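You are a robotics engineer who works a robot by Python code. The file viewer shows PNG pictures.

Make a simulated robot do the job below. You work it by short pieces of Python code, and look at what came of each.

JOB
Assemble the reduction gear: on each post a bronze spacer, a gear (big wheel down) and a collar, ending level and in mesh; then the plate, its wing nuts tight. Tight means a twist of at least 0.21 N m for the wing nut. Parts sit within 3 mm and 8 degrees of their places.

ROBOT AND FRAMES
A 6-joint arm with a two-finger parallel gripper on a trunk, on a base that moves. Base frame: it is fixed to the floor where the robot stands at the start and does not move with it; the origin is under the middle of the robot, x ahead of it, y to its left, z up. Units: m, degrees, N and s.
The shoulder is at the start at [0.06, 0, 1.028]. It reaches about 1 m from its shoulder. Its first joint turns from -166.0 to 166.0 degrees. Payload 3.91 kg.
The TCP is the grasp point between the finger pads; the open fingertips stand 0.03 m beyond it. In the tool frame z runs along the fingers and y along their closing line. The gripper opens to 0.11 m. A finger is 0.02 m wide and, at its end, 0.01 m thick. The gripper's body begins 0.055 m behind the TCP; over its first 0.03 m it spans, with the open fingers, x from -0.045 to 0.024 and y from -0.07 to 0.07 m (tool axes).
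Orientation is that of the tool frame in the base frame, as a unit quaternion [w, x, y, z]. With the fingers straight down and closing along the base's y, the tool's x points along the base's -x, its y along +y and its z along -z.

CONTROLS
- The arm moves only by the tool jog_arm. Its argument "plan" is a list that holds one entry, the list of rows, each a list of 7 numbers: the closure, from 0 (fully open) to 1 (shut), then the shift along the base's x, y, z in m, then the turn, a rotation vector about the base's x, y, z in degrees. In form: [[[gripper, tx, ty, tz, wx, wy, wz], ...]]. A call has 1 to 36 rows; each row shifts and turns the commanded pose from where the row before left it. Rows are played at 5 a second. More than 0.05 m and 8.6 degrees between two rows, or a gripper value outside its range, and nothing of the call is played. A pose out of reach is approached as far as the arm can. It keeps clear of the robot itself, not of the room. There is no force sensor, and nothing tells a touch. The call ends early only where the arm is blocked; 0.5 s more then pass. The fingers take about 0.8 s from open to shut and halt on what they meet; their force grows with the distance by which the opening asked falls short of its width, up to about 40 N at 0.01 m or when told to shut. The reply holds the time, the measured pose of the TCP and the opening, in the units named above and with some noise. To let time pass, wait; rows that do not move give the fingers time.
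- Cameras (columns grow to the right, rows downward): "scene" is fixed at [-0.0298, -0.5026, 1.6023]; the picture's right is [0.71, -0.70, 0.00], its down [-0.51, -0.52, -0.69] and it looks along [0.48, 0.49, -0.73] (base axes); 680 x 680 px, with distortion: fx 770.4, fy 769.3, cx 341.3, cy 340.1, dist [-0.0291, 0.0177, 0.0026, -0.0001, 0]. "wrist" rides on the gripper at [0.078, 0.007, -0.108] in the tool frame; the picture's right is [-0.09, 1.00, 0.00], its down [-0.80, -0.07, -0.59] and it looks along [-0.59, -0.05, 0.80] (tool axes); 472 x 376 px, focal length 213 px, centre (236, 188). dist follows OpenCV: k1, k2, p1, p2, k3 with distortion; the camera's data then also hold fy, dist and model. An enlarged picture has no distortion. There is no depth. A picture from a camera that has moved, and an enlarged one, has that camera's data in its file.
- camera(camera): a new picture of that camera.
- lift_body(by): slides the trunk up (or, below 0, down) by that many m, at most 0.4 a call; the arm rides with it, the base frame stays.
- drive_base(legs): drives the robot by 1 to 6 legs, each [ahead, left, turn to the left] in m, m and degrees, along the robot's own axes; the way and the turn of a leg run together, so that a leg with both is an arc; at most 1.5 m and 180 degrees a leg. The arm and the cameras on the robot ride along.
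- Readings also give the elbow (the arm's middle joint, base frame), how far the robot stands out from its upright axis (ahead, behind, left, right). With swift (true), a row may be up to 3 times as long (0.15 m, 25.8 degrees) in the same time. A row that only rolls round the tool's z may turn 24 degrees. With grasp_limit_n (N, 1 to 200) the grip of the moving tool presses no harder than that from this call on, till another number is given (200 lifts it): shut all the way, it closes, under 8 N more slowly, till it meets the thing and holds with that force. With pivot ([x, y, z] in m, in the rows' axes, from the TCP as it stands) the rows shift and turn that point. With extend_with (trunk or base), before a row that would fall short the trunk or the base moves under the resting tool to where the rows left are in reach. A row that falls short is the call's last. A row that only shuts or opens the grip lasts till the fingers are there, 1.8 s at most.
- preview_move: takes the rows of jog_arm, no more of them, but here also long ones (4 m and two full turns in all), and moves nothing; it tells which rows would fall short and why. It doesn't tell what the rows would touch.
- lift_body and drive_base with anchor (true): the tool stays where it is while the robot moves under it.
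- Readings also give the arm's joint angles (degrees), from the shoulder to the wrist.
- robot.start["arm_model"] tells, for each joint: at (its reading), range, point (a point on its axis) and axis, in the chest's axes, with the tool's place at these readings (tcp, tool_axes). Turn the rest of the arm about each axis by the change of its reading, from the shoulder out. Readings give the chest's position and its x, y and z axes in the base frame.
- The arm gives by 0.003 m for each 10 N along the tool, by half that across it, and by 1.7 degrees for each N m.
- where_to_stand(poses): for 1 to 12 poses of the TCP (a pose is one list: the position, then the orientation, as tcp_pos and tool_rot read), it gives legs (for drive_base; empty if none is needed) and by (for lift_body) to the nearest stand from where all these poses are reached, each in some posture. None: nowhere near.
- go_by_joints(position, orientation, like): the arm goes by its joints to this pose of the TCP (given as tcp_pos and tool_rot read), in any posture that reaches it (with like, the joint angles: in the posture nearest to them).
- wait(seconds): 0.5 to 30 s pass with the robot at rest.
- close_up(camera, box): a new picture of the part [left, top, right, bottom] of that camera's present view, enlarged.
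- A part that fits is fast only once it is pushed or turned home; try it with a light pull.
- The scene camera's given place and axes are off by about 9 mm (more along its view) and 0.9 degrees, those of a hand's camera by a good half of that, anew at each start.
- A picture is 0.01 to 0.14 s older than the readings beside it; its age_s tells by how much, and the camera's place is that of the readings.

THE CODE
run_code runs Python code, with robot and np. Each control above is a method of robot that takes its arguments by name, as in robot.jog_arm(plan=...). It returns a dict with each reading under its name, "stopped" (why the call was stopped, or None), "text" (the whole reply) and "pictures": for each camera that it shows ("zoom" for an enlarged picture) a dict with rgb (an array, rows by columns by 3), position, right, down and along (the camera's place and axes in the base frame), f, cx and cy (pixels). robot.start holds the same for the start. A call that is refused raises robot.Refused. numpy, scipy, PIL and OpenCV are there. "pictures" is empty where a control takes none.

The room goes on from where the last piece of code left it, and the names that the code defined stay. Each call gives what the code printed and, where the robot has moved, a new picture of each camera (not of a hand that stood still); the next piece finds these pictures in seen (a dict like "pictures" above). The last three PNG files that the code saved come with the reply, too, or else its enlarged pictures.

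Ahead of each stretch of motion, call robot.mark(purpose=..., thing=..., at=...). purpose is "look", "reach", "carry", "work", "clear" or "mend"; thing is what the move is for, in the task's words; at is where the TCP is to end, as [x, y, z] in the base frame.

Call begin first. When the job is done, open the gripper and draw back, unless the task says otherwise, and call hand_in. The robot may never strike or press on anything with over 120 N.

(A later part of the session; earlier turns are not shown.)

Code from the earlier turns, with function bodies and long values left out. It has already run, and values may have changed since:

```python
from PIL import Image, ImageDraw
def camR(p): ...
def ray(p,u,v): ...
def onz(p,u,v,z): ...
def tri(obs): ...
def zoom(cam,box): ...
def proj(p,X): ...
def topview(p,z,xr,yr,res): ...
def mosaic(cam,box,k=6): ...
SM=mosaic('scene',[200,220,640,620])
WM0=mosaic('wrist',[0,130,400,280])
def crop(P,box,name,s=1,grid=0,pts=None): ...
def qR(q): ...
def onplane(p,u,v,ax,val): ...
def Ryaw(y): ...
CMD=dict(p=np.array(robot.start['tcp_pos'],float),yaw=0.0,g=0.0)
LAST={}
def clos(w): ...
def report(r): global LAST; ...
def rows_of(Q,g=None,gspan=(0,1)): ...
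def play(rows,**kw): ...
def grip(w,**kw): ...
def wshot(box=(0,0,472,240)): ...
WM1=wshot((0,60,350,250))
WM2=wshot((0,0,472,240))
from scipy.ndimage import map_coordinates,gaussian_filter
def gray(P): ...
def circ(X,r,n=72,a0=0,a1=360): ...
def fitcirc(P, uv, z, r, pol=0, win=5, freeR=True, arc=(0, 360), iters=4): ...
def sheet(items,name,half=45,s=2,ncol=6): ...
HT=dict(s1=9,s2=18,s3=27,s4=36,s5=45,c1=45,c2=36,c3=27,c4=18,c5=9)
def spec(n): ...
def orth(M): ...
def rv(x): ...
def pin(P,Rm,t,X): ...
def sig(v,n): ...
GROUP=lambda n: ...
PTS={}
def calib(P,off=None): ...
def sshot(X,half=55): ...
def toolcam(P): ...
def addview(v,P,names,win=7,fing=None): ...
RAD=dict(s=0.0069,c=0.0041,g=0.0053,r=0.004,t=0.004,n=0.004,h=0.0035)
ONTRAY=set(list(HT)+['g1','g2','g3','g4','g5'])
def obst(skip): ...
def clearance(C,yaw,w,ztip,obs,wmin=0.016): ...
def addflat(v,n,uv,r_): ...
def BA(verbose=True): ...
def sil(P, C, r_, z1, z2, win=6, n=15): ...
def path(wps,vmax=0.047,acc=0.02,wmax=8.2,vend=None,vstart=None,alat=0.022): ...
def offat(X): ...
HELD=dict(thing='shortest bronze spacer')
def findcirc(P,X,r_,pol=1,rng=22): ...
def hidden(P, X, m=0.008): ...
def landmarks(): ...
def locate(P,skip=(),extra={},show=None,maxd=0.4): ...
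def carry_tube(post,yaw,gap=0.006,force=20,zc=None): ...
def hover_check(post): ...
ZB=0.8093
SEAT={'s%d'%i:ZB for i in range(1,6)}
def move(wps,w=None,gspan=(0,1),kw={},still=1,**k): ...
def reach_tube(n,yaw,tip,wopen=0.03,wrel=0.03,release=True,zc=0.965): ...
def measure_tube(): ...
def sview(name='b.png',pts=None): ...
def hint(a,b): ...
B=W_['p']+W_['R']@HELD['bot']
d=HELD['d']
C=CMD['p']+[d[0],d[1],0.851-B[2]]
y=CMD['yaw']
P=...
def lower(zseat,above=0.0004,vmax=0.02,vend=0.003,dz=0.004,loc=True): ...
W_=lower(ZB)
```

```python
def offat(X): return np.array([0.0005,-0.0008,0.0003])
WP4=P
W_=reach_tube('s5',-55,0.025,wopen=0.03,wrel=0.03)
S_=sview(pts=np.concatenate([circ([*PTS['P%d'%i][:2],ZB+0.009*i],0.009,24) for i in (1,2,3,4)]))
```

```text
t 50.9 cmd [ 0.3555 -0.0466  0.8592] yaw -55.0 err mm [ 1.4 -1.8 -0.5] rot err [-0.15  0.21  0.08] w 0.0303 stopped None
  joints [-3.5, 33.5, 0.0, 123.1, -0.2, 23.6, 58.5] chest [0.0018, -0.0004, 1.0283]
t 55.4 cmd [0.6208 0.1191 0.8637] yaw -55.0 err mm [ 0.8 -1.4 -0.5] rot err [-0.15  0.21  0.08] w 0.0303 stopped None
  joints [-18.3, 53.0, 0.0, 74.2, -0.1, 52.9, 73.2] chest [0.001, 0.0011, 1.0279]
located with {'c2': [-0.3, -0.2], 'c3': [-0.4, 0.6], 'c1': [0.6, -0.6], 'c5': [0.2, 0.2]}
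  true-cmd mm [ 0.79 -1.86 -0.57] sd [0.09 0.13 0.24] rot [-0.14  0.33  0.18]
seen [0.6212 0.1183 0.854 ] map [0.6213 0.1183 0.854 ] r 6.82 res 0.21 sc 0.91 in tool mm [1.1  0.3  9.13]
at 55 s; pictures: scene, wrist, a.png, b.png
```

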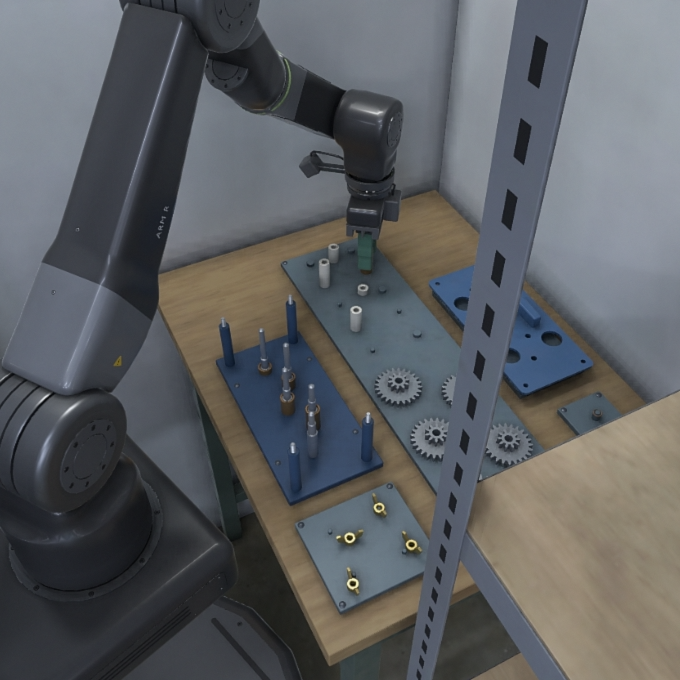

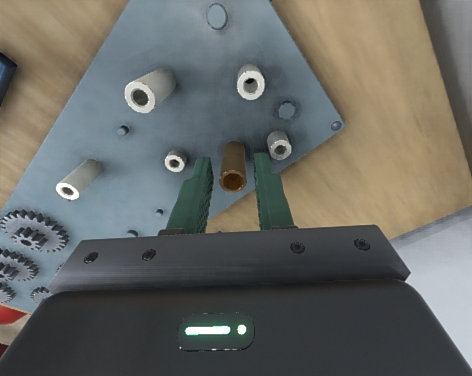

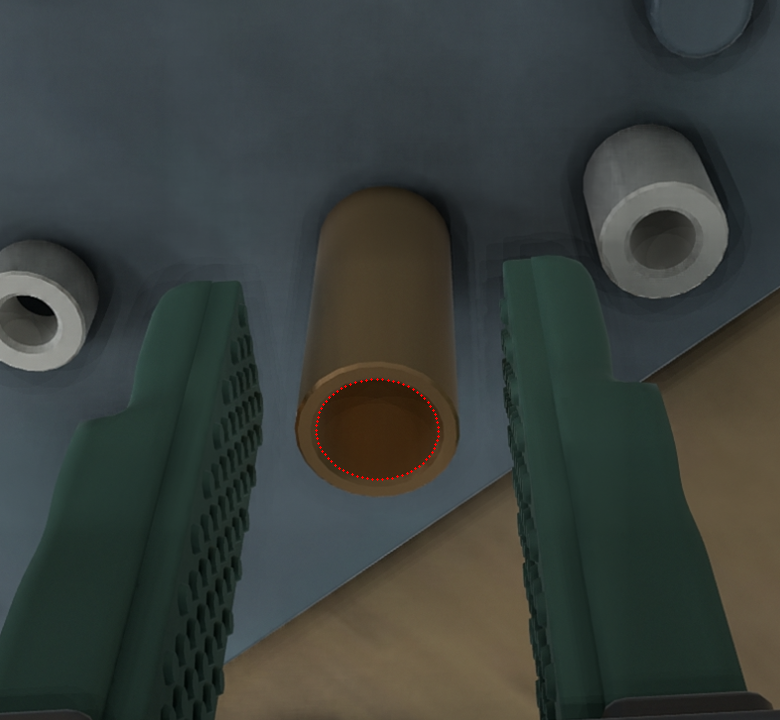

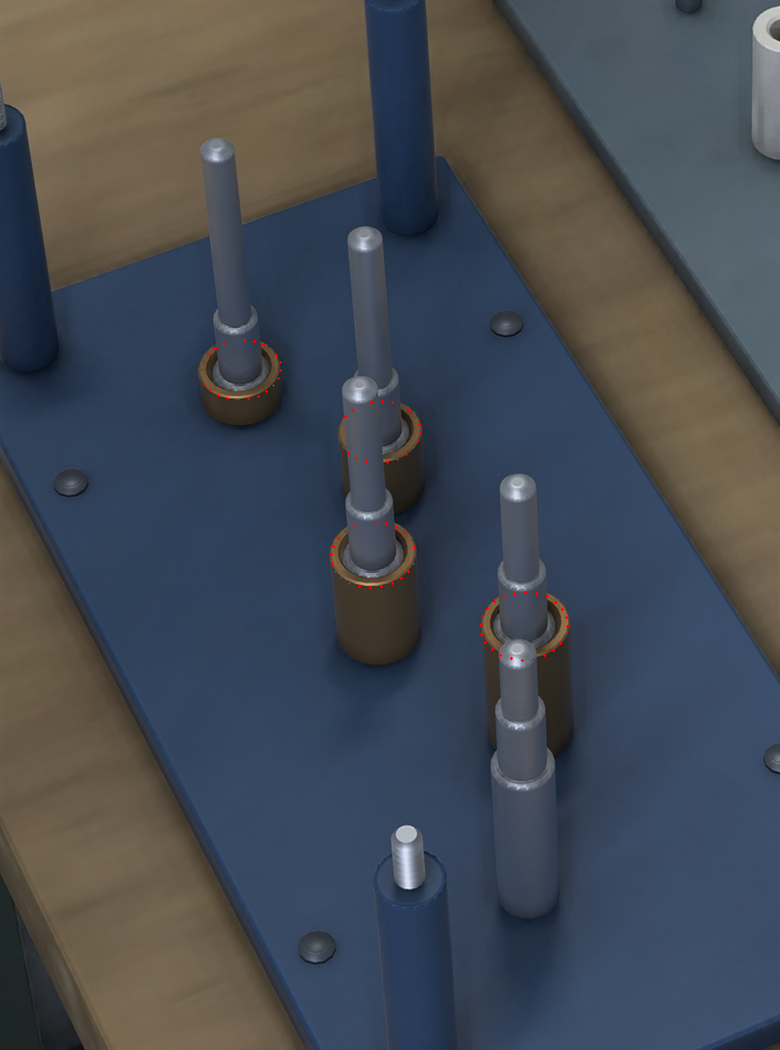

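```python
def carry_tube(post,yaw,gap=0.006,force=20,zc=None):
    n=HELD['n'];h=HT[n]/1e3
    grip(0,grasp_limit_n=force);measure_tube();ONTRAY.discard(n)
    assert 0.0145<LAST['width']<0.0185
    t=HELD['tool'].copy();t[1]=0;t[2]+=h;HELD['bot']=t
    X=PTS[post]+[0,0,gap];T=X-Ryaw(yaw)@t;C=T-offat(T);p0=CMD['p'].copy()
    robot.mark(purpose='carry',thing=HELD['thing'],at=[T[0],T[1],SEAT[n]+t[2]])
    zc=zc or 0.925+t[2]
    move([((p0[0],p0[1],zc),CMD['yaw'],(0.055,0.05)),((C[0],C[1],zc+0.003),yaw,(0.04,0.02)),(C,yaw)],vend=0.006)
    return hover_check(post)
W_=carry_tube('P5',-55)
```

```text
t 56.5 cmd [0.6208 0.1191 0.8637] yaw -55.0 err mm [ 1.2 -1.3 -0.8] rot err [0.31 0.1  0.23] w 0.0173 stopped None
  joints [-18.3, 52.9, 0.0, 74.4, 0.2, 52.7, 73.0] chest [0.0009, 0.0011, 1.0279]
located with {'c2': [-0.6, -0.1], 'c3': [-1.0, 0.9], 'c1': [0.7, -0.3], 'c4': [0.8, -0.3], 'c5': [-0.2, 0.1]}
  true-cmd mm [ 0.01 -1.61  0.11] sd [0.09 0.12 0.21] rot [0.14 0.12 0.18]
seen [0.6208 0.1175 0.854 ] map [0.6213 0.1183 0.854 ] r 6.83 res 0.21 sc 0.71 in tool mm [ 0.02 -0.07  9.81]
t 60.8 cmd [ 0.3266 -0.0775  0.952 ] yaw -55.0 err mm [-0.6 -2.2  1.4] rot err [ 0.26 -0.    0.23] w 0.0173 stopped None
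  joints [3.0, 14.8, 0.0, 122.3, 0.2, 42.9, 51.6] chest [0.001, 0.0003, 1.0264]
located with {'g1': [0.2, 0.0], 'c2': [-0.2, -0.1], 'r2': [0.8, 1.1], 'r3': [0.0, -1.0], 'D': [-0.1, -0.1]}
  true-cmd mm [-0.47 -1.27  1.27] sd [0.17 0.26 0.31] rot [0.17 0.01 0.23]
in hand now [ 0.   -0.05  9.81] was [ 0.02 -0.07  9.81] res 0.24 sc 0.82
post - part bottom mm [ 0.98  0.3  -6.97]
at 61 s; pictures: scene, wrist, a.png
```

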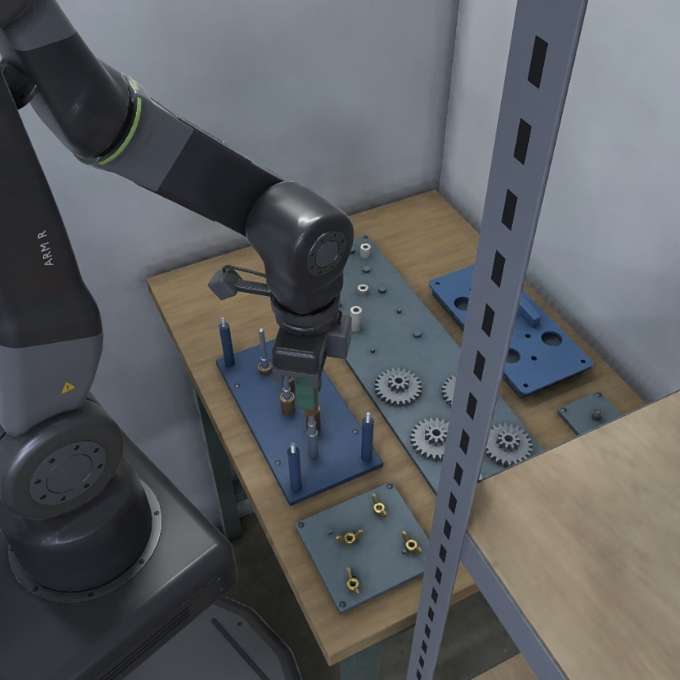

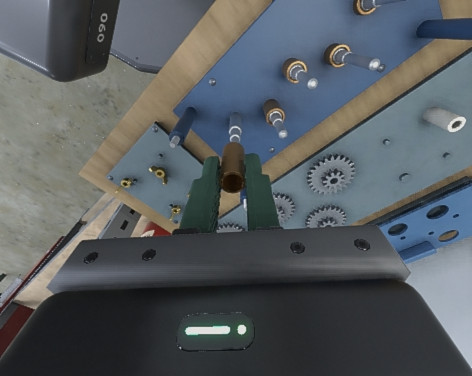

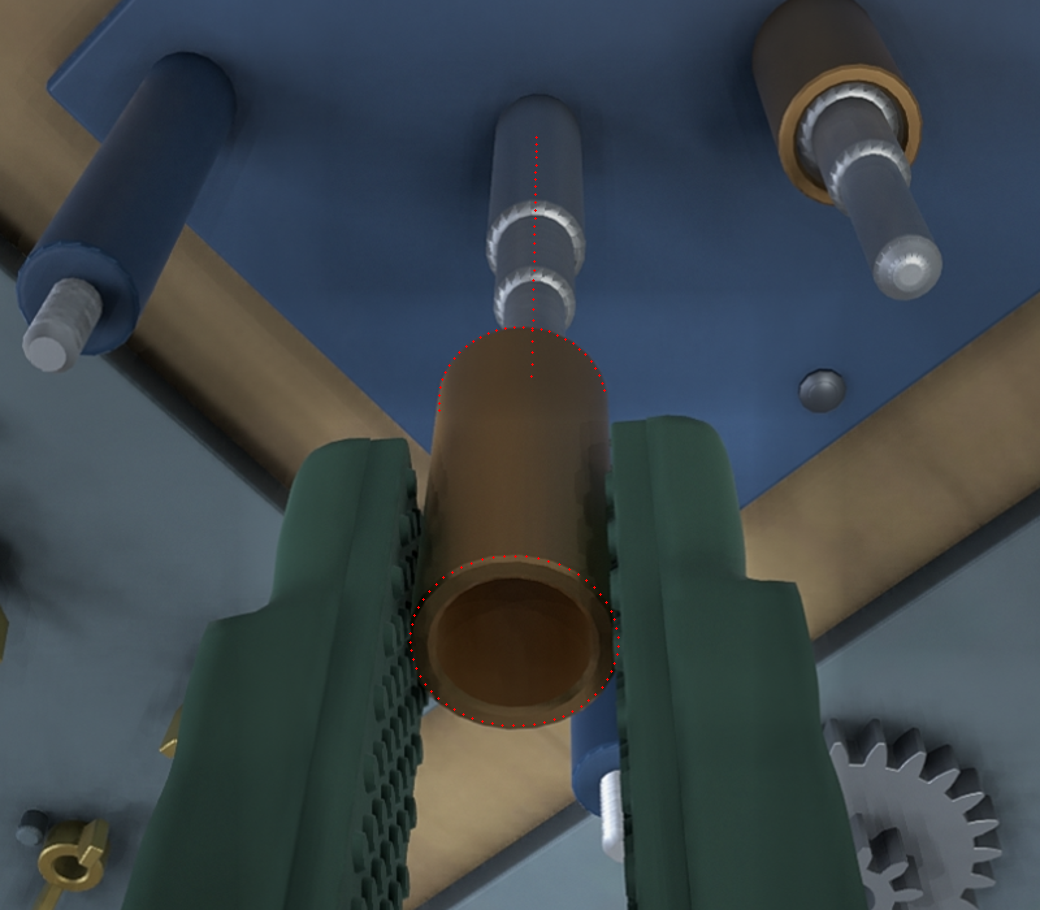

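```python
WP5=W_
HELD['d']=HELD['d']*0.7;HELD['B']=HELD['B']-[0,0,0.0005]
W_=lower(ZB,above=0.0003);print((PTS['P5']-W_['p']-W_['R']@HELD['bot'])*1e3)
crop(WP5,[1700,850,2300,1400],'b.png',s=2,grid=100)
```

```text
t 63.3 cmd [ 0.3272 -0.0773  0.8636] yaw -55.0 err mm [-0.5 -0.2 -0.3] rot err [-0.1   0.05  0.23] w 0.0173 stopped None
  joints [2.7, 31.3, 0.0, 126.5, -0.2, 22.3, 52.3] chest [0.0009, 0.0002, 1.0265]
located with {'r4': [0.9, 0.1], 'n2': [-0.8, 0.7]}
  true-cmd mm [ 0.19 -0.9   1.24] sd [0.22 0.4  0.78] rot [-0.01  0.12  0.23]
bottom [ 0.3273 -0.0782  0.8101] over seat mm 0.78
[-0.2515 -0.1014 81.4   ]
at 63 s; pictures: scene, wrist, a.png, b.png
```

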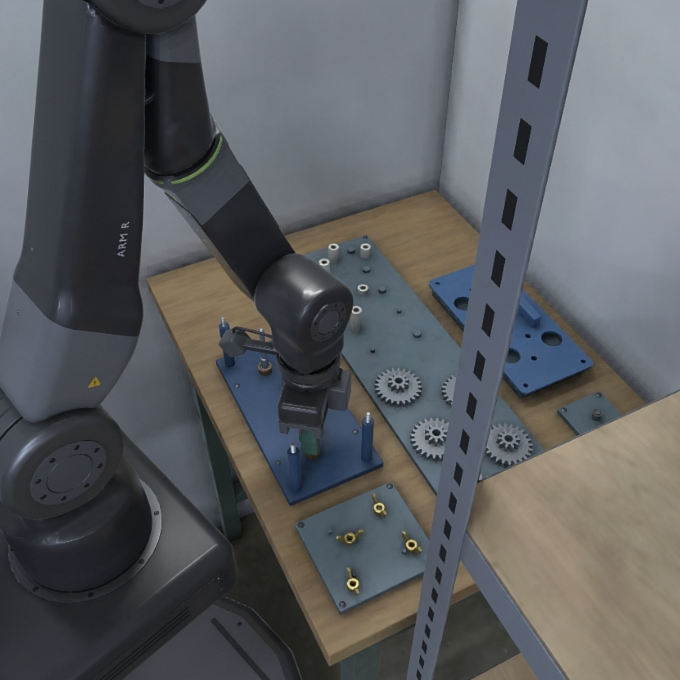

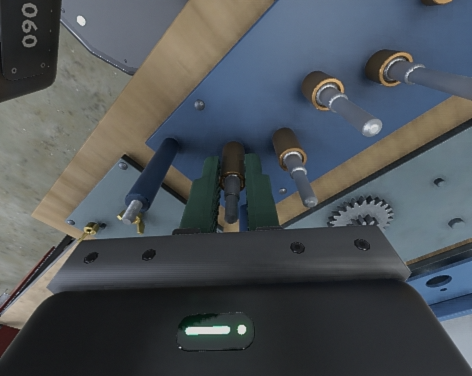

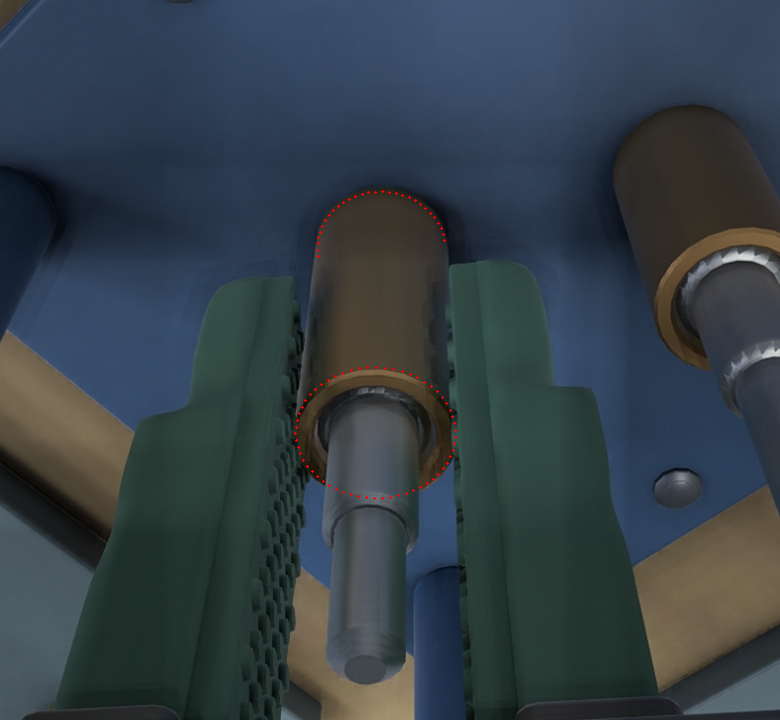

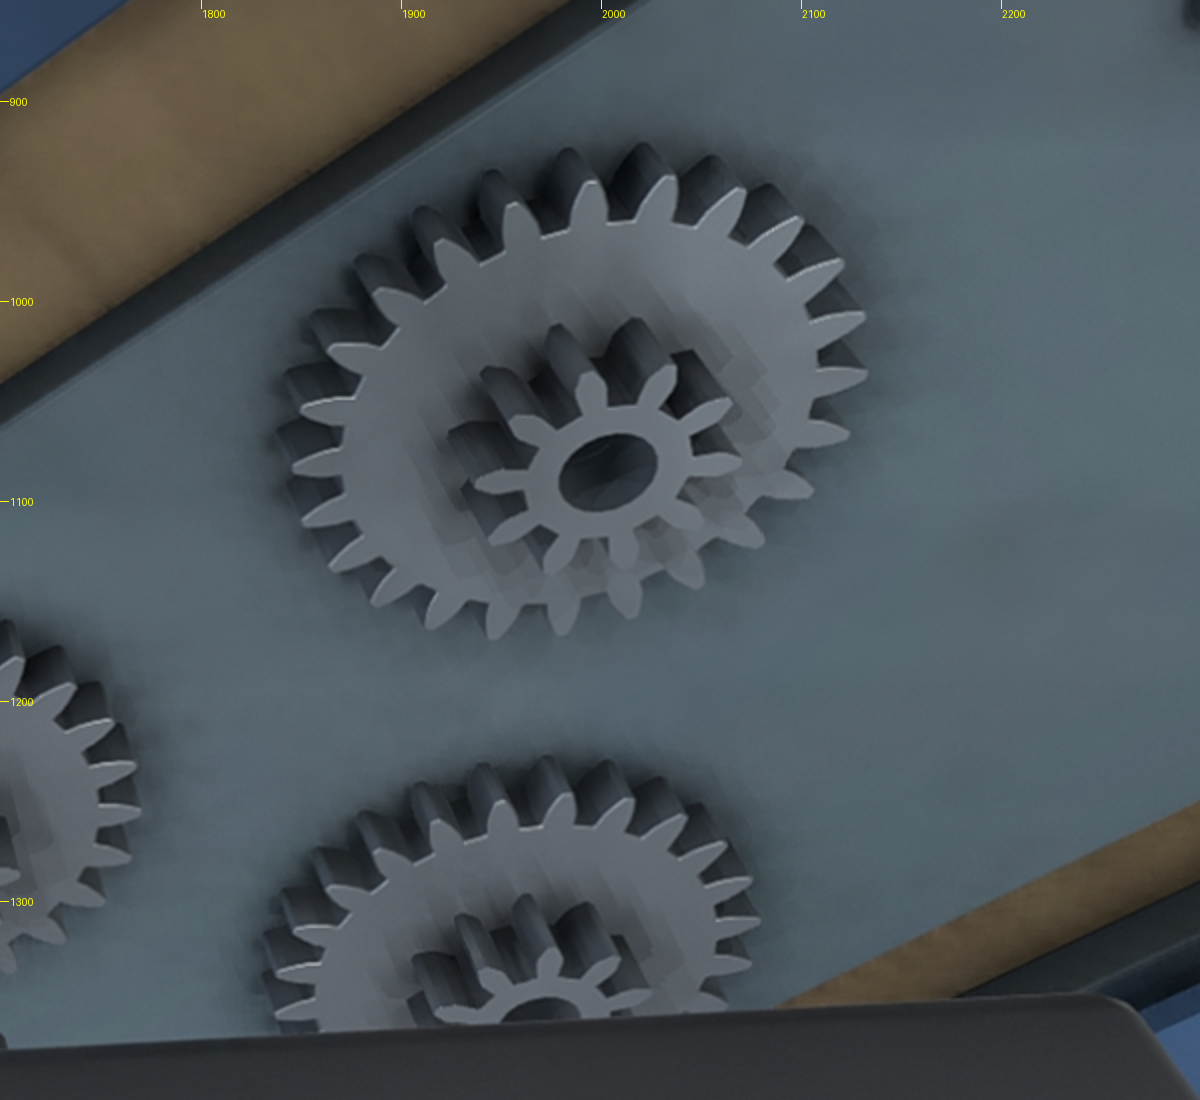

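```python
def rect(P,C,z,half=0.038,res=0.0001):
    return topview(P,z,(C[0]-half,C[0]+half),(C[1]-half,C[1]+half),res)
def polar(P,C,z,rs,n=720):
    a=np.arange(n)*2*np.pi/n;G=gray(P).mean(2);out=[]
    for r_ in rs:
        uv=proj(P,np.c_[C[0]+r_*np.cos(a),C[1]+r_*np.sin(a),np.full(n,z)])
        out.append(map_coordinates(G,[uv[:,1],uv[:,0]],order=1,cval=np.nan))
    return a,np.array(out)
def phase(P,C,z,N,rs,mask=None):
    a,I=polar(P,C,z,rs);I=np.log(I+10);m=np.isfinite(I).all(0)
    if mask is not None: m&=mask(a)
    I=np.nan_to_num(I).mean(0);lo=gaussian_filter(I*m,720/N/1.5,mode='wrap')/np.maximum(gaussian_filter(m*1.,720/N/1.5,mode='wrap'),1e-3)
    c=((I-lo)*m*np.exp(1j*N*a)).sum()/m.sum();return np.degrees(np.angle(c))/N%(360/N),abs(c)
g=PTS['g1']
for P,nm in [(SM,'S'),(WM2,'W2'),(WP5,'P5'),(WP4,'P4')]:
    print(nm,[(z,np.round(phase(P,g,z,24,[.0285,.0295,.0305]),3).tolist()) for z in np.arange(0.815,0.8201,0.001).round(3).tolist()])
    print(nm,[(z,np.round(phase(P,g,z,10,[.011,.012,.013]),3).tolist()) for z in [0.8255,0.8265,0.8275]])
Image.fromarray(np.vstack([np.hstack([rect(SM,g,0.817,res=0.00014),rect(WP4,g,0.817,res=0.00014)]),np.hstack([rect(SM,g,0.8265,0.019,0.00007),rect(WP4,g,0.8265,0.019,0.00007)])])).save('a.png')
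```

```text
S [(0.815, [12.209, 0.196]), (0.816, [12.235, 0.224]), (0.817, [12.247, 0.195]), (0.818, [12.244, 0.118]), (0.819, [12.018, 0.017]), (0.82, [4.872, 0.063])]
S [(0.8255, [0.167, 0.174]), (0.8265, [0.193, 0.192]), (0.8275, [0.16, 0.155])]
W2 [(0.815, [12.49, 0.174]), (0.816, [12.347, 0.21]), (0.817, [12.204, 0.186]), (0.818, [12.01, 0.113]), (0.819, [11.054, 0.025]), (0.82, [4.969, 0.055])]
W2 [(0.8255, [0.538, 0.166]), (0.8265, [0.267, 0.196]), (0.8275, [35.945, 0.159])]
P5 [(0.815, [12.186, 0.19]), (0.816, [12.303, 0.203]), (0.817, [12.416, 0.171]), (0.818, [12.603, 0.105]), (0.819, [13.51, 0.028]), (0.82, [4.275, 0.041])]
P5 [(0.8255, [0.167, 0.175]), (0.8265, [0.592, 0.184]), (0.8275, [1.16, 0.145])]
P4 [(0.815, [12.15, 0.149]), (0.816, [12.292, 0.175]), (0.817, [12.414, 0.146]), (0.818, [12.606, 0.074]), (0.819, [3.683, 0.013]), (0.82, [4.769, 0.056])]
P4 [(0.8255, [0.124, 0.151]), (0.8265, [0.589, 0.175]), (0.8275, [1.122, 0.131])]
at 63 s; pictures: a.png
```

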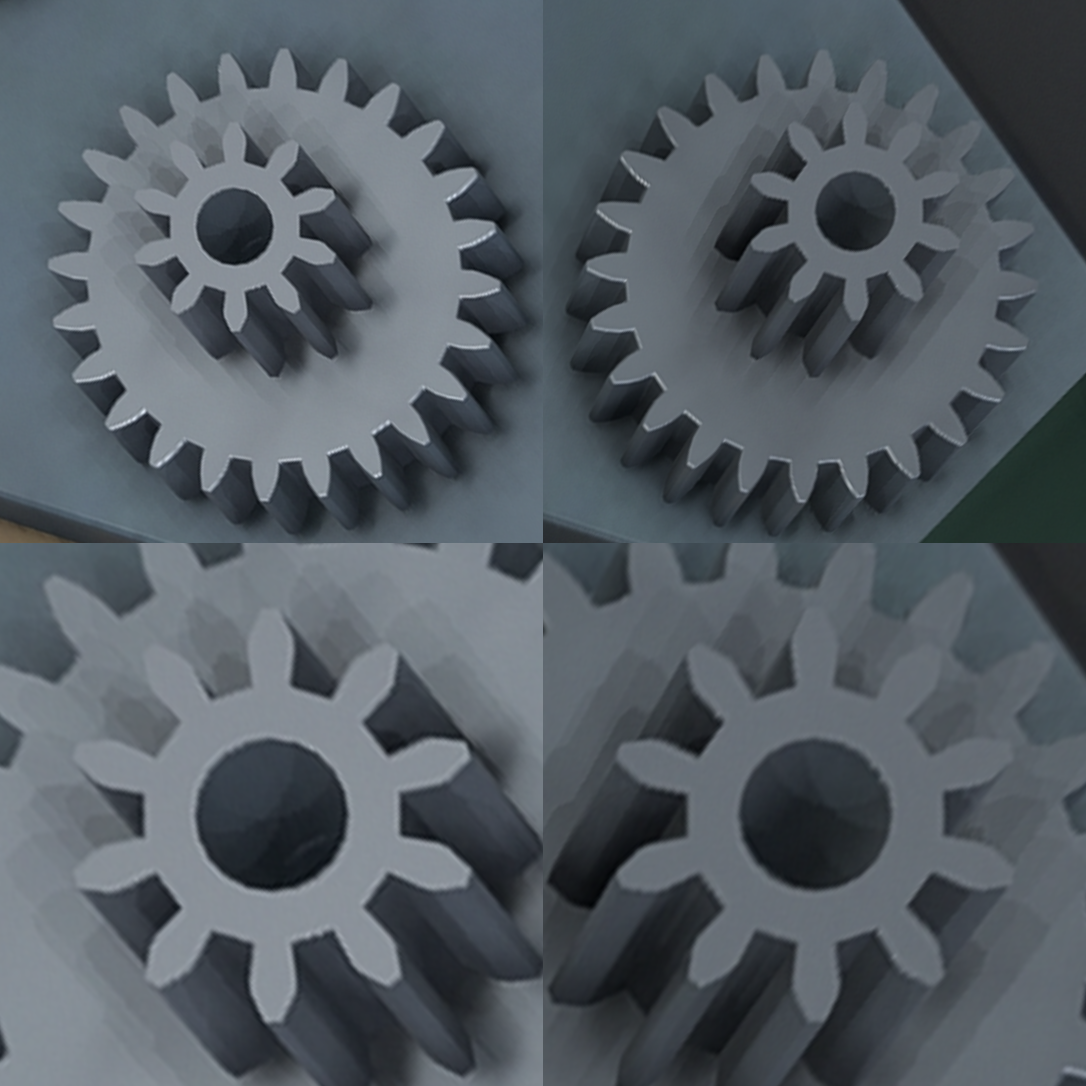

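```python
ZW=0.8161;ZP=0.8265
def vis_mask(P,C,z,r_):
    def m(a):
        aa=a[::6];v=np.array([not hidden(P,np.array([C[0]+r_*np.cos(t),C[1]+r_*np.sin(t),z]),0.002) for t in aa]);return np.repeat(v,6)
    return m
for n in ['g1','g2','g3','g4','g5']:
    g=PTS[n];out=[]
    for P,nm in [(SM,'S'),(WM0,'W0'),(WM1,'W1'),(WM2,'W2'),(WP5,'P5'),(WP4,'P4')]:
        if nm=='S': 
            if n in ('g3','g5'): continue
            m1=m2=None
        else:
            m1,m2=vis_mask(P,g,ZW,0.03),vis_mask(P,g,ZP,0.012);a=np.arange(720)*np.pi/360
            if m1(a).mean()<0.5 or m2(a).mean()<0.9: continue
        out.append((nm,np.round(phase(P,g,ZW,24,[.0285,.0295,.0305],m1),2).tolist(),np.round(phase(P,g,ZP,10,[.011,.012,.013],m2),2).tolist()))
    print(n,g,out)
Image.fromarray(np.hstack([rect(P,PTS[n],ZW,res=0.0002) for P,n in [(WM2,'g3'),(SM,'g4'),(WM1,'g5')]])).save('a.png')
AL={k:np.degrees(np.arctan2(*(PTS['P%d'%(k+1)]-PTS['P%d'%k])[1::-1])) for k in range(1,5)};print(AL)
```

```text
g1 [ 0.4806 -0.0799  0.8265] [('S', [12.24, 0.22], [0.19, 0.19]), ('W2', [12.33, 0.21], [0.27, 0.2]), ('P5', [12.31, 0.2], [0.59, 0.18]), ('P4', [12.3, 0.19], [0.59, 0.18])]
g2 [ 0.4515 -0.1713  0.8265] [('S', [7.3, 0.15], [4.06, 0.2]), ('W0', [7.1, 0.12], [3.9, 0.12]), ('W2', [7.36, 0.18], [4.11, 0.16])]
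g3 [ 0.5383 -0.1488  0.8265] [('W2', [2.3, 0.13], [20.33, 0.13])]
g4 [ 0.5092 -0.2399  0.8265] [('S', [12.36, 0.16], [24.31, 0.19]), ('W0', [12.35, 0.12], [24.0, 0.09])]
g5 [ 0.4222 -0.2625  0.8265] [('W0', [2.08, 0.09], [7.78, 0.09]), ('W1', [2.18, 0.11], [7.88, 0.1])]
Traceback (most recent call last):
  File "code42", line 18, in <module>
    Image.fromarray(np.hstack([rect(P,PTS[n],ZW,res=0.0002) for P,n in [(WM2,'g3'),(SM,'g4'),(WM1,'g5')]])).save('a.png')
                    ~~~~~~~~~^^^^^^^^^^^^^^^^^^^^^^^^^^^^^^^^^^^^^^^^^^^^^^^^^^^^^^^^^^^^^^^^^^^^^^^^^^^^^
ValueError: all the input array dimensions except for the concatenation axis must match exactly, but along dimension 0, the array at index 0 has size 381 and the array at index 2 has size 380
at 63 s; pictures: none, as the robot has not moved
```

```python
PHP=dict(g1=0.35,g2=4.1,g3=20.3,g4=24.3,g5=7.9)
HG=0.0175
def near(x,ref,per): return ref+((x-ref+per/2)%per-per/2)
def measure_gear(skip=()):
    n=HELD['n'];P=locate(calib(wshot((0,0,472,245))),skip=[n,*skip])
    c,rr,res,Y,sc=findcirc(P,PTS[n],RAD['g']);Yt=P['R'].T@(Y-P['p']);HELD['tool']=Yt
    pw=phase(P,Y,ZW,24,[.0285,.0295,.0305],vis_mask(P,Y,ZW,0.03));pp=phase(P,Y,ZP,10,[.011,.012,.013],vis_mask(P,Y,ZP,0.012))
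    yw=np.degrees(np.arctan2(-P['R'][1,0],-P['R'][0,0]))
    HELD['pw']=near(pw[0]-yw,0,15);HELD['pp']=near(pp[0]-yw,0,36)
    print('seen',Y,'map',PTS[n],'r %.2f res %.2f sc %.2f'%(rr*1e3,res,sc),'in tool mm',np.round(Yt*1e3,2),'wheel',pw,'pinion',pp,'rel. to hand',HELD['pw'],HELD['pp'])
    a=np.radians(pw[0]+15*np.arange(24));b=np.radians(pp[0]+36*np.arange(10))
    pts=np.concatenate([circ(Y,rr,24),np.c_[Y[0]+.031*np.cos(a),Y[1]+.031*np.sin(a),0*a+ZW],np.c_[Y[0]+.0135*np.cos(b),Y[1]+.0135*np.sin(b),0*b+ZP]])
    crop(P,[1020,660,1800,1380],'a.png',pts=proj(P,pts));return P
def reach_gear(n,yref,wrel,wopen=0.04,zc=0.965):
    yaw=near(PHP[n],yref,36)
    T=np.r_[PTS[n][:2],ZW+0.003+0.03];C=T-offat(T);p0=CMD['p'].copy();y0=CMD['yaw']
    robot.mark(purpose='clear',thing=HELD['thing'],at=[p0[0],p0[1],0.95]);grip(wrel)
    robot.mark(purpose='reach',thing='gear',at=T.tolist())
    move([((p0[0],p0[1],zc),y0,(0.03,0.04)),((C[0],C[1],0.955),yaw,(0.04,0.04)),(C,yaw)],w=wopen,gspan=(0.35,0.6),vend=0.006)
    HELD.clear();HELD.update(thing='gear',n=n)
    return measure_gear()
W_=reach_gear('g1',-60,0.03)
S_=sview(pts=np.concatenate([circ([*PTS['P%d'%i][:2],ZB+0.009*i],0.009,24) for i in (1,2,3,4,5)]))
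```

```text
t 64.1 cmd [ 0.3272 -0.0773  0.8636] yaw -55.0 err mm [-0.1 -2.3 -1. ] rot err [-0.15  0.21  0.23] w 0.0305 stopped None
  joints [2.7, 31.5, 0.0, 126.4, -0.2, 22.1, 52.3] chest [0.0013, 0.0003, 1.0263]
t 67.3 cmd [ 0.4801 -0.0791  0.8488] yaw -71.7 err mm [ 1.5 -1.  -1.6] rot err [-0.07 -0.09  0.04] w 0.0403 stopped None
  joints [1.9, 43.0, 0.0, 102.0, -0.1, 34.9, 69.7] chest [0.002, 0.0007, 1.0275]
located with {'r3': [0.3, 0.7], 'n1': [-1.2, -0.4]}
  true-cmd mm [ 0.46 -1.28 -1.06] sd [0.38 0.48 0.6 ] rot [-0.12 -0.    0.12]
seen [ 0.4802 -0.0798  0.8265] map [ 0.4806 -0.0799  0.8265] r 5.29 res 0.24 sc 0.95 in tool mm [ 0.7  -0.2  21.23] wheel (np.float64(12.42072857192908), np.float64(0.17705031142797292)) pinion (np.float64(0.45438877508792447), np.float64(0.10719499956138183)) rel. to hand -6.050641421528709 -0.016981218369863882
at 67 s; pictures: scene, wrist, a.png, b.png
```

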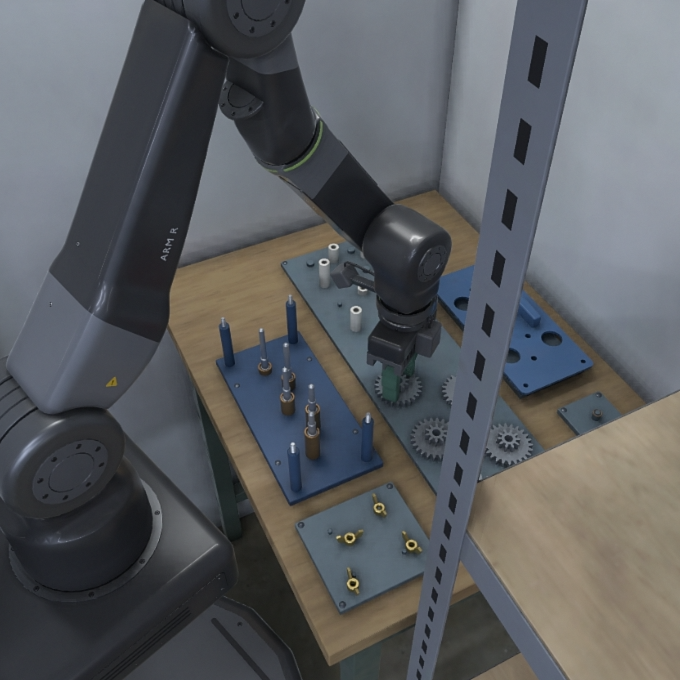

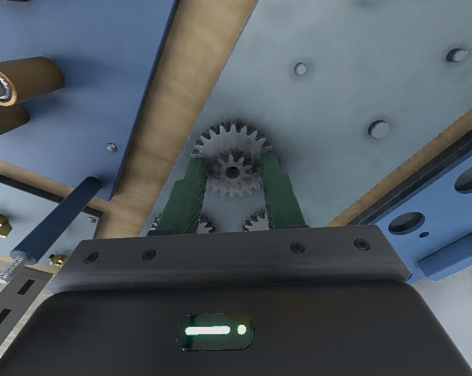

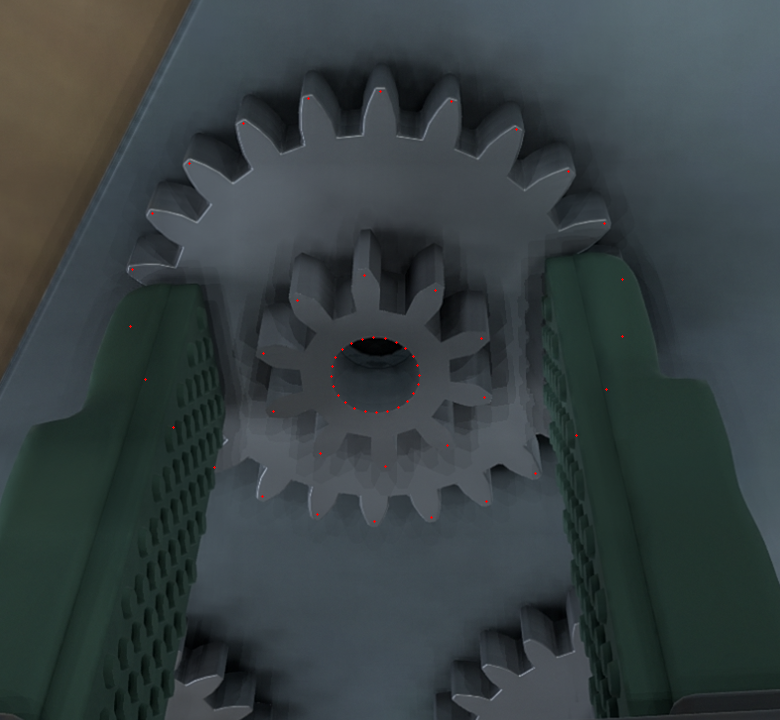

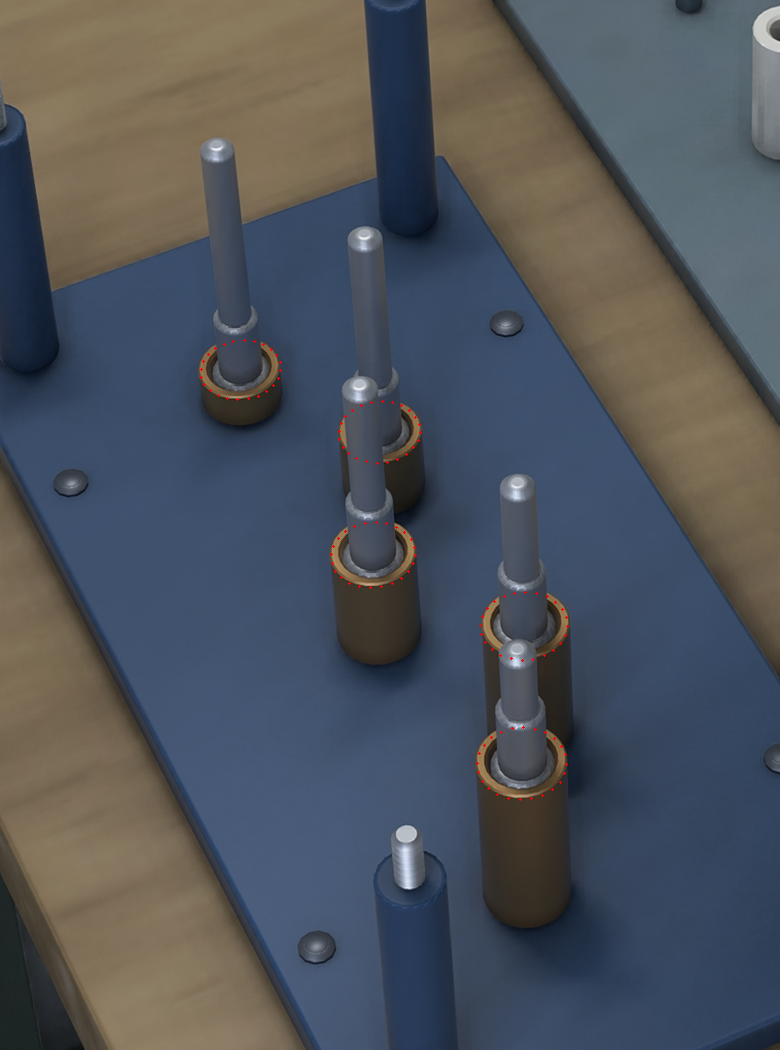

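```python
AL={k:np.degrees(np.arctan2(*(PTS['P%d'%(k+1)]-PTS['P%d'%k])[1::-1])) for k in range(1,5)};print(AL)
for i in range(1,6): SEAT['G%d'%i]=ZB+0.009*i
def gear_in_hand(P):
    TC=toolcam(P);top=HELD['tool'].copy();top[1]=0
    c,rr,res,Y,sc=findcirc(TC,top,RAD['g'],0,rng=10)
    Yw=P['p']+P['R']@Y;zw=Yw[2]-(ZP-ZW);yw=np.degrees(np.arctan2(-P['R'][1,0],-P['R'][0,0]))
    m=lambda a:np.abs((np.degrees(a)-yw)%360-180)<50
    pw=phase(P,Yw,zw,24,[.0285,.0295,.0305],m)
    print('in hand now',np.round(Y*1e3,2),'was',np.round(HELD['tool']*1e3,2),'res %.2f sc %.2f'%(res,sc),'wheel phase',pw,'rel',near(pw[0]-yw,HELD['pw'],15),'was',HELD['pw'])
    return Y,yw
def gear_pts(P,C,zw,zp,pw,pp):
    a=np.radians(pw+15*np.arange(24));b=np.radians(pp+36*np.arange(10))
    return np.concatenate([np.c_[C[0]+.031*np.cos(a),C[1]+.031*np.sin(a),0*a+zw],np.c_[C[0]+.0135*np.cos(b),C[1]+.0135*np.sin(b),0*b+zp]])
def hover_gear(k):
    post='P%d'%k;P=locate(calib(wshot((0,0,472,245))));Y,yw=gear_in_hand(P)
    B=P['p']+P['R']@HELD['bot'];d=PTS[post]-B;print('post - bottom mm',np.round(d*1e3,2),'over seat %.2f'%((B[2]-SEAT['G%d'%k])*1e3));HELD.update(d=d,B=B,yw=yw)
    pts=np.concatenate([gear_pts(P,B,B[2]+0.007,B[2]+HG,yw+HELD['pw'],yw+HELD['pp']),[[*PTS[post][:2],z] for z in np.arange(0.81,0.892,0.003)]])
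    crop(P,[950,500,1850,1300],'a.png',s=1.2,pts=proj(P,pts));return P
def carry_gear(k,yaw=None,gap=0.006):
    n=HELD['n'];grip(0,grasp_limit_n=25);measure_gear();ONTRAY.discard(n)
    assert 0.025<LAST['width']<0.0295
    t=HELD['tool'].copy();t[1]=0;t[2]+=HG;HELD['bot']=t
    if k>1: yaw=near(want_wheel(k)-HELD['pw'],yaw,15)
    X=PTS['P%d'%k]+[0,0,gap];T=X-Ryaw(yaw)@t;C=T-offat(T);p0=CMD['p'].copy()
    robot.mark(purpose='carry',thing='gear',at=[T[0],T[1],SEAT['G%d'%k]+t[2]])
    zc=0.925+t[2]
    move([((p0[0],p0[1],zc),CMD['yaw'],(0.035,0.035)),((C[0],C[1],zc+0.003),yaw,(0.03,0.015)),(C,yaw)],vend=0.006,vstart=0.012)
    return hover_gear(k)
W_=carry_gear(1,-71.65)
```

```text
{1: np.float64(-82.69387425739582), 2: np.float64(-132.62162257726715), 3: np.float64(-82.75120253882073), 4: np.float64(-132.91257637036054)}
t 68.6 cmd [ 0.4801 -0.0791  0.8488] yaw -71.7 err mm [ 0.4 -0.9 -0.6] rot err [0.07 0.09 0.04] w 0.0276 stopped None
  joints [2.0, 43.0, 0.0, 101.9, -0.1, 35.2, 69.6] chest [0.002, 0.0006, 1.0275]
located with {'r3': [0.9, 0.4], 'n1': [-0.8, -0.3]}
  true-cmd mm [ 0.58 -1.13 -0.57] sd [0.33 0.41 0.49] rot [-0.01  0.08  0.11]
seen [ 0.4804 -0.0793  0.8265] map [ 0.4806 -0.0799  0.8265] r 5.30 res 0.23 sc 0.95 in tool mm [ 0.99 -0.01 21.72] wheel (np.float64(12.37275468802639), np.float64(0.1971228808607869)) pinion (np.float64(0.22527519192077058), np.float64(0.09460766717197129)) rel. to hand -6.091910352890167 -0.23938984899578486
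t 71.9 cmd [0.3737 0.068  0.9364] yaw -71.7 err mm [ 0.4 -0.2 -0.6] rot err [-0.03  0.16  0.04] w 0.0276 stopped None
  joints [-23.8, 22.0, 0.0, 116.6, 0.0, 41.5, 95.4] chest [0.0023, 0.0006, 1.029]
located with {'c2': [-0.1, 0.2], 'c1': [0.3, -0.1], 'c5': [-0.0, 0.1], 'r1': [-0.1, 0.7], 'r3': [-0.1, -0.6], 'r4': [-0.4, 0.1], 'A': [0.3, -0.1], 'B': [-0.2, -0.1]}
  true-cmd mm [ 0.97 -0.1   0.32] sd [0.12 0.11 0.2 ] rot [-0.05  0.16  0.07]
in hand now [ 0.96 -0.01 21.72] was [ 0.99 -0.01 21.72] res 0.23 sc 0.87 wheel phase (np.float64(12.231528100355503), np.float64(0.1953929731382766)) rel -6.184497457415475 was -6.091910352890167
post - bottom mm [-0.36 -0.66 -6.02] over seat 79.21
at 72 s; pictures: scene, wrist, a.png
```

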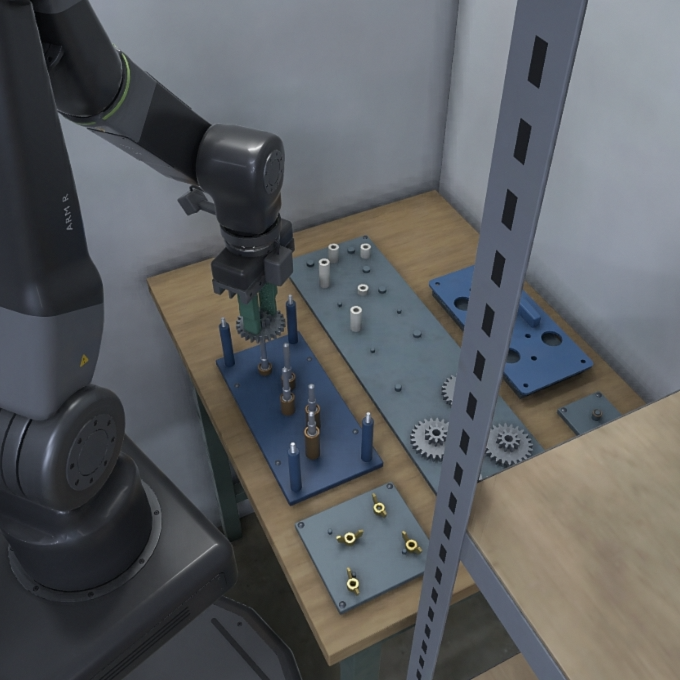

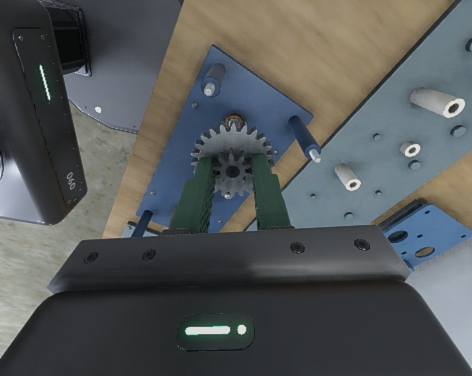

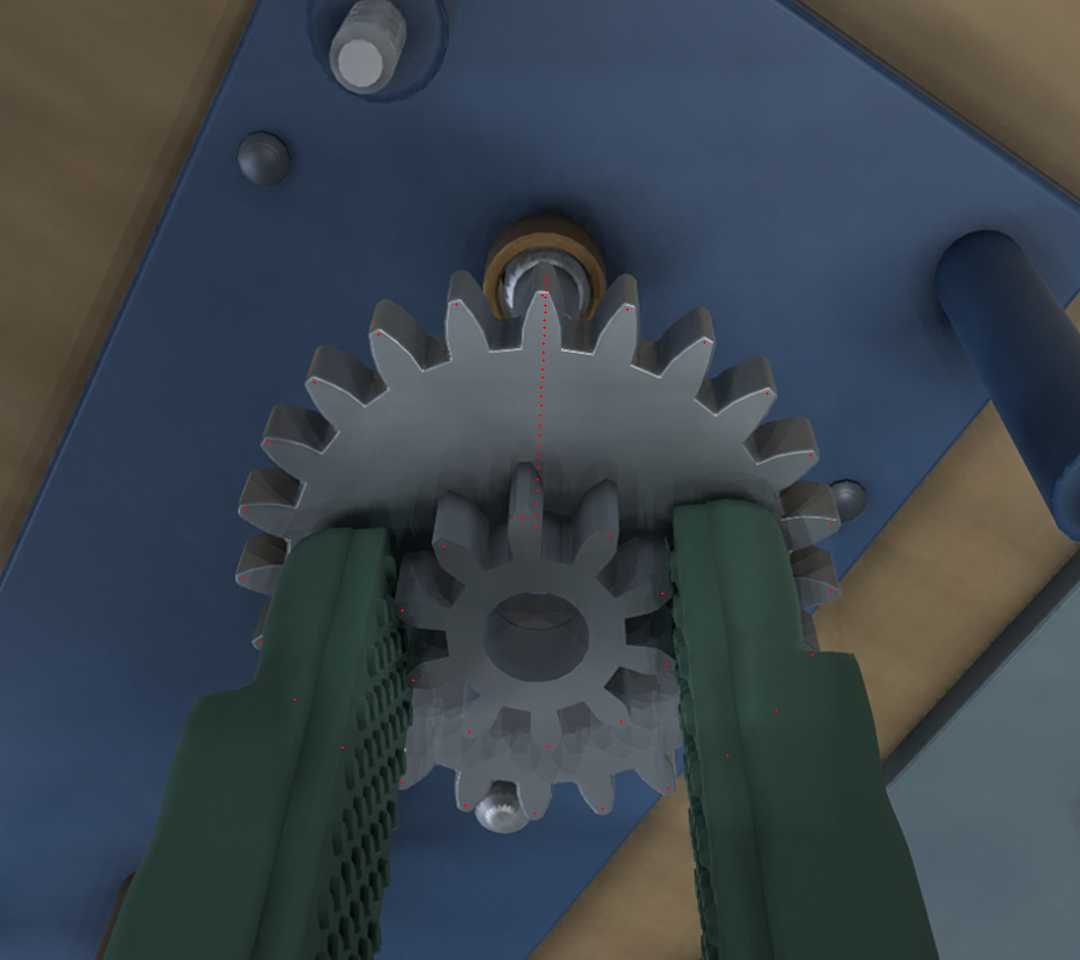

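```python
def lower_gear(k,above=0.0005,gain=0.65,dyaw=0,vmax=0.02,vend=0.002,dz=0.004):
    d=HELD['d']*gain;C=CMD['p']+[d[0],d[1],SEAT['G%d'%k]+above-HELD['B'][2]];y=CMD['yaw']+dyaw
    move([((C[0],C[1],CMD['p'][2]-dz),y,dz*0.75),(C,y)],vmax=vmax,acc=0.012,vend=vend,vstart=0.004,wmax=8.2*vmax/0.02)
    return hover_gear(k)
W_=lower_gear(1)
```

```text
t 74.3 cmd [0.3735 0.0675 0.8577] yaw -71.7 err mm [ 0.6 -0.5  0.9] rot err [-0.03  0.16  0.04] w 0.0276 stopped None
  joints [-23.8, 34.6, 0.0, 119.7, 0.0, 25.8, 95.4] chest [0.0024, 0.0008, 1.029]
located with {'A': [-0.0, 0.0]}
  true-cmd mm [ 0.61 -0.56  0.92] sd [0.18 0.35 0.62] rot [-0.05  0.21  0.21]
in hand now [ 1.02 -0.04 21.72] was [ 0.99 -0.01 21.72] res 0.30 sc 0.59 wheel phase (np.float64(12.643344019769971), np.float64(0.29837271134498305)) rel -5.915696228149983 was -6.091910352890167
post - bottom mm [ 0.27  0.23 72.1 ] over seat 1.10
at 74 s; pictures: scene, wrist, a.png
```

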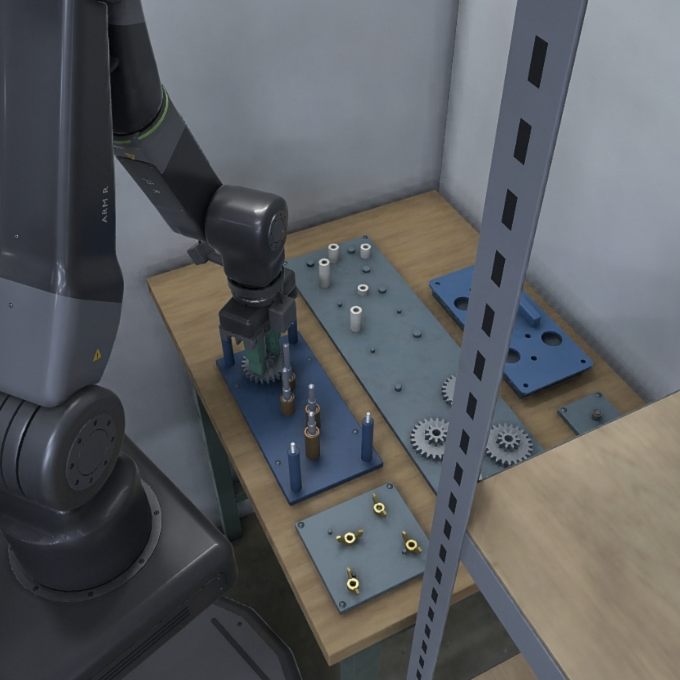

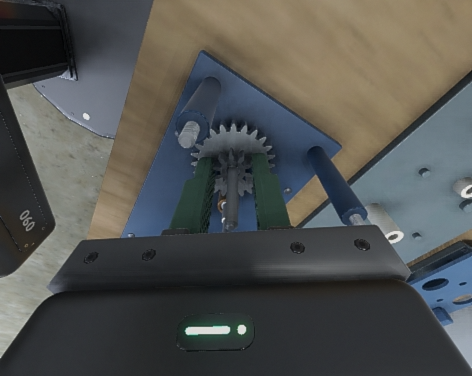

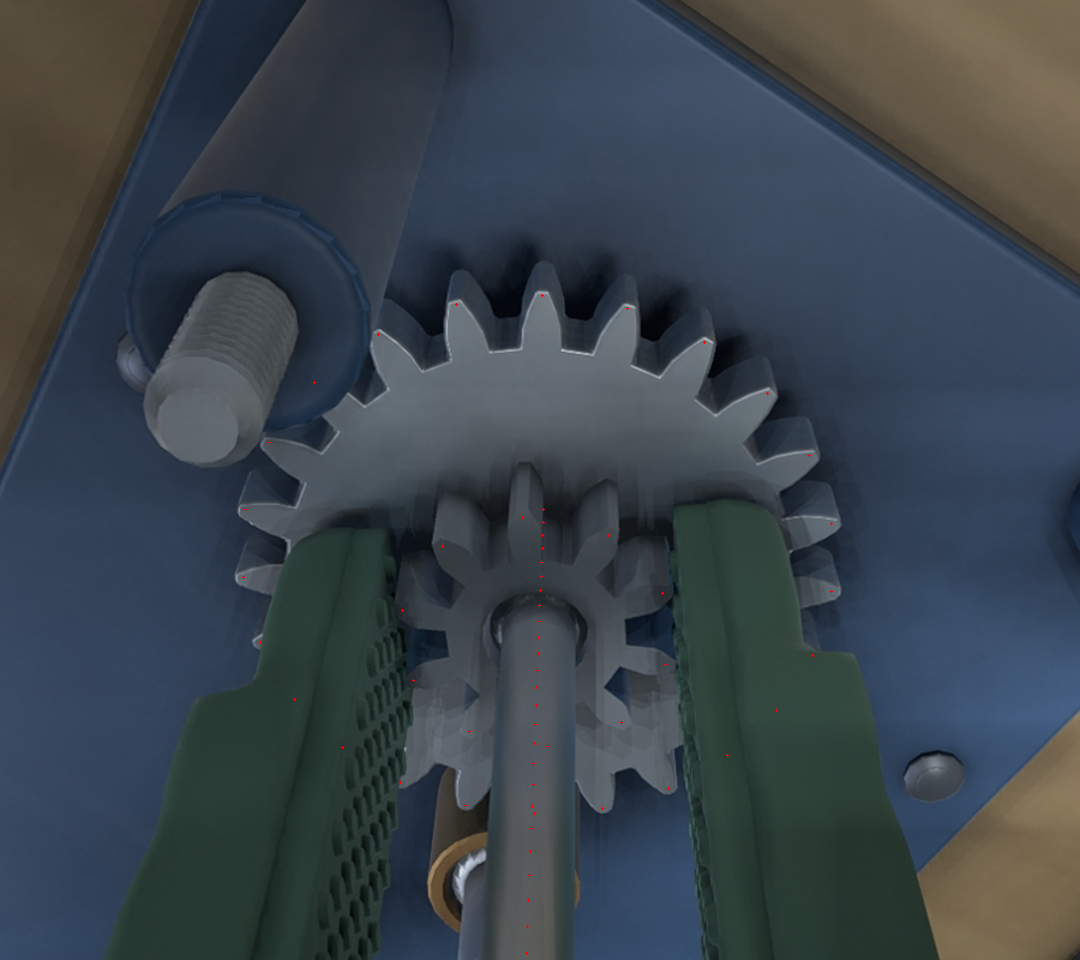

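```python
W_=reach_gear('g3',-55,0.038,wopen=0.038)
GP={}
def placed_gear(k,P,mask=None):
    C=PTS['P%d'%k].copy();z=SEAT['G%d'%k];best=None
    # fit centre by maximising the wheel's tooth signal
    def sc(x):
        return -phase(P,C+[x[0],x[1],0],z+0.007,24,[.0285,.0295,.0305],mask)[1]-phase(P,C+[x[0],x[1],0],z+HG,10,[.011,.012,.013],mask)[1]
    g=np.arange(-0.0012,0.00121,0.0003);vals=[(sc([a,b]),a,b) for a in g for b in g];v,a,b=min(vals);C+=[a,b,0]
    pw=phase(P,C,z+0.007,24,[.0285,.0295,.0305],mask);pp=phase(P,C,z+HG,10,[.011,.012,.013],mask)
    print('gear',k,'centre off mm',round(a*1e3,1),round(b*1e3,1),'wheel',np.round(pw,2),'pinion',np.round(pp,2),'diff mod 3 %.2f'%near(pw[0]-pp[0],0,3))
    return C,pw[0],pp[0]
S_=sview();C,pw,pp=placed_gear(1,S_);GP[1]=near(pw,pp,3)
crop(S_,[0,100,600,700],'b.png',s=1.6,pts=proj(S_,gear_pts(S_,C,SEAT['G1']+0.007,SEAT['G1']+HG,pw,pp)))
```

```text
t 75.2 cmd [0.3735 0.0675 0.8577] yaw -71.7 err mm [0.2 0.3 0.4] rot err [0.   0.   0.04] w 0.0382 stopped None
  joints [-23.7, 34.8, 0.0, 119.8, 0.0, 25.5, 95.2] chest [0.0024, 0.0007, 1.029]
t 79.1 cmd [ 0.5378 -0.148   0.8488] yaw -51.7 err mm [ 1.7 -1.4  0.4] rot err [ 0.21 -0.1  -0.25] w 0.0374 stopped None
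  joints [9.8, 48.2, 0.0, 89.0, 0.2, 42.7, 41.9] chest [0.0002, 0.0007, 1.0287]
located with {'g2': [0.2, 0.0], 'g5': [-0.2, -0.3]}
  true-cmd mm [ 0.5  -0.55  0.16] sd [0.21 0.4  0.46] rot [ 0.12 -0.17 -0.25]
seen [ 0.5385 -0.1489  0.8265] map [ 0.5383 -0.1488  0.8265] r 5.34 res 0.00 sc 0.98 in tool mm [-0.38 -0.18 22.45] wheel (np.float64(2.1282107442875557), np.float64(0.19292307465478004)) pinion (np.float64(20.210974235527118), np.float64(0.14377600610212862)) rel. to hand -5.920715909349397 0.16204758189016388
gear 1 centre off mm 0.6 0.9 wheel [12.08  0.2 ] pinion [35.77  0.18] diff mod 3 0.31
at 79 s; pictures: scene, wrist, a.png, b.png
```

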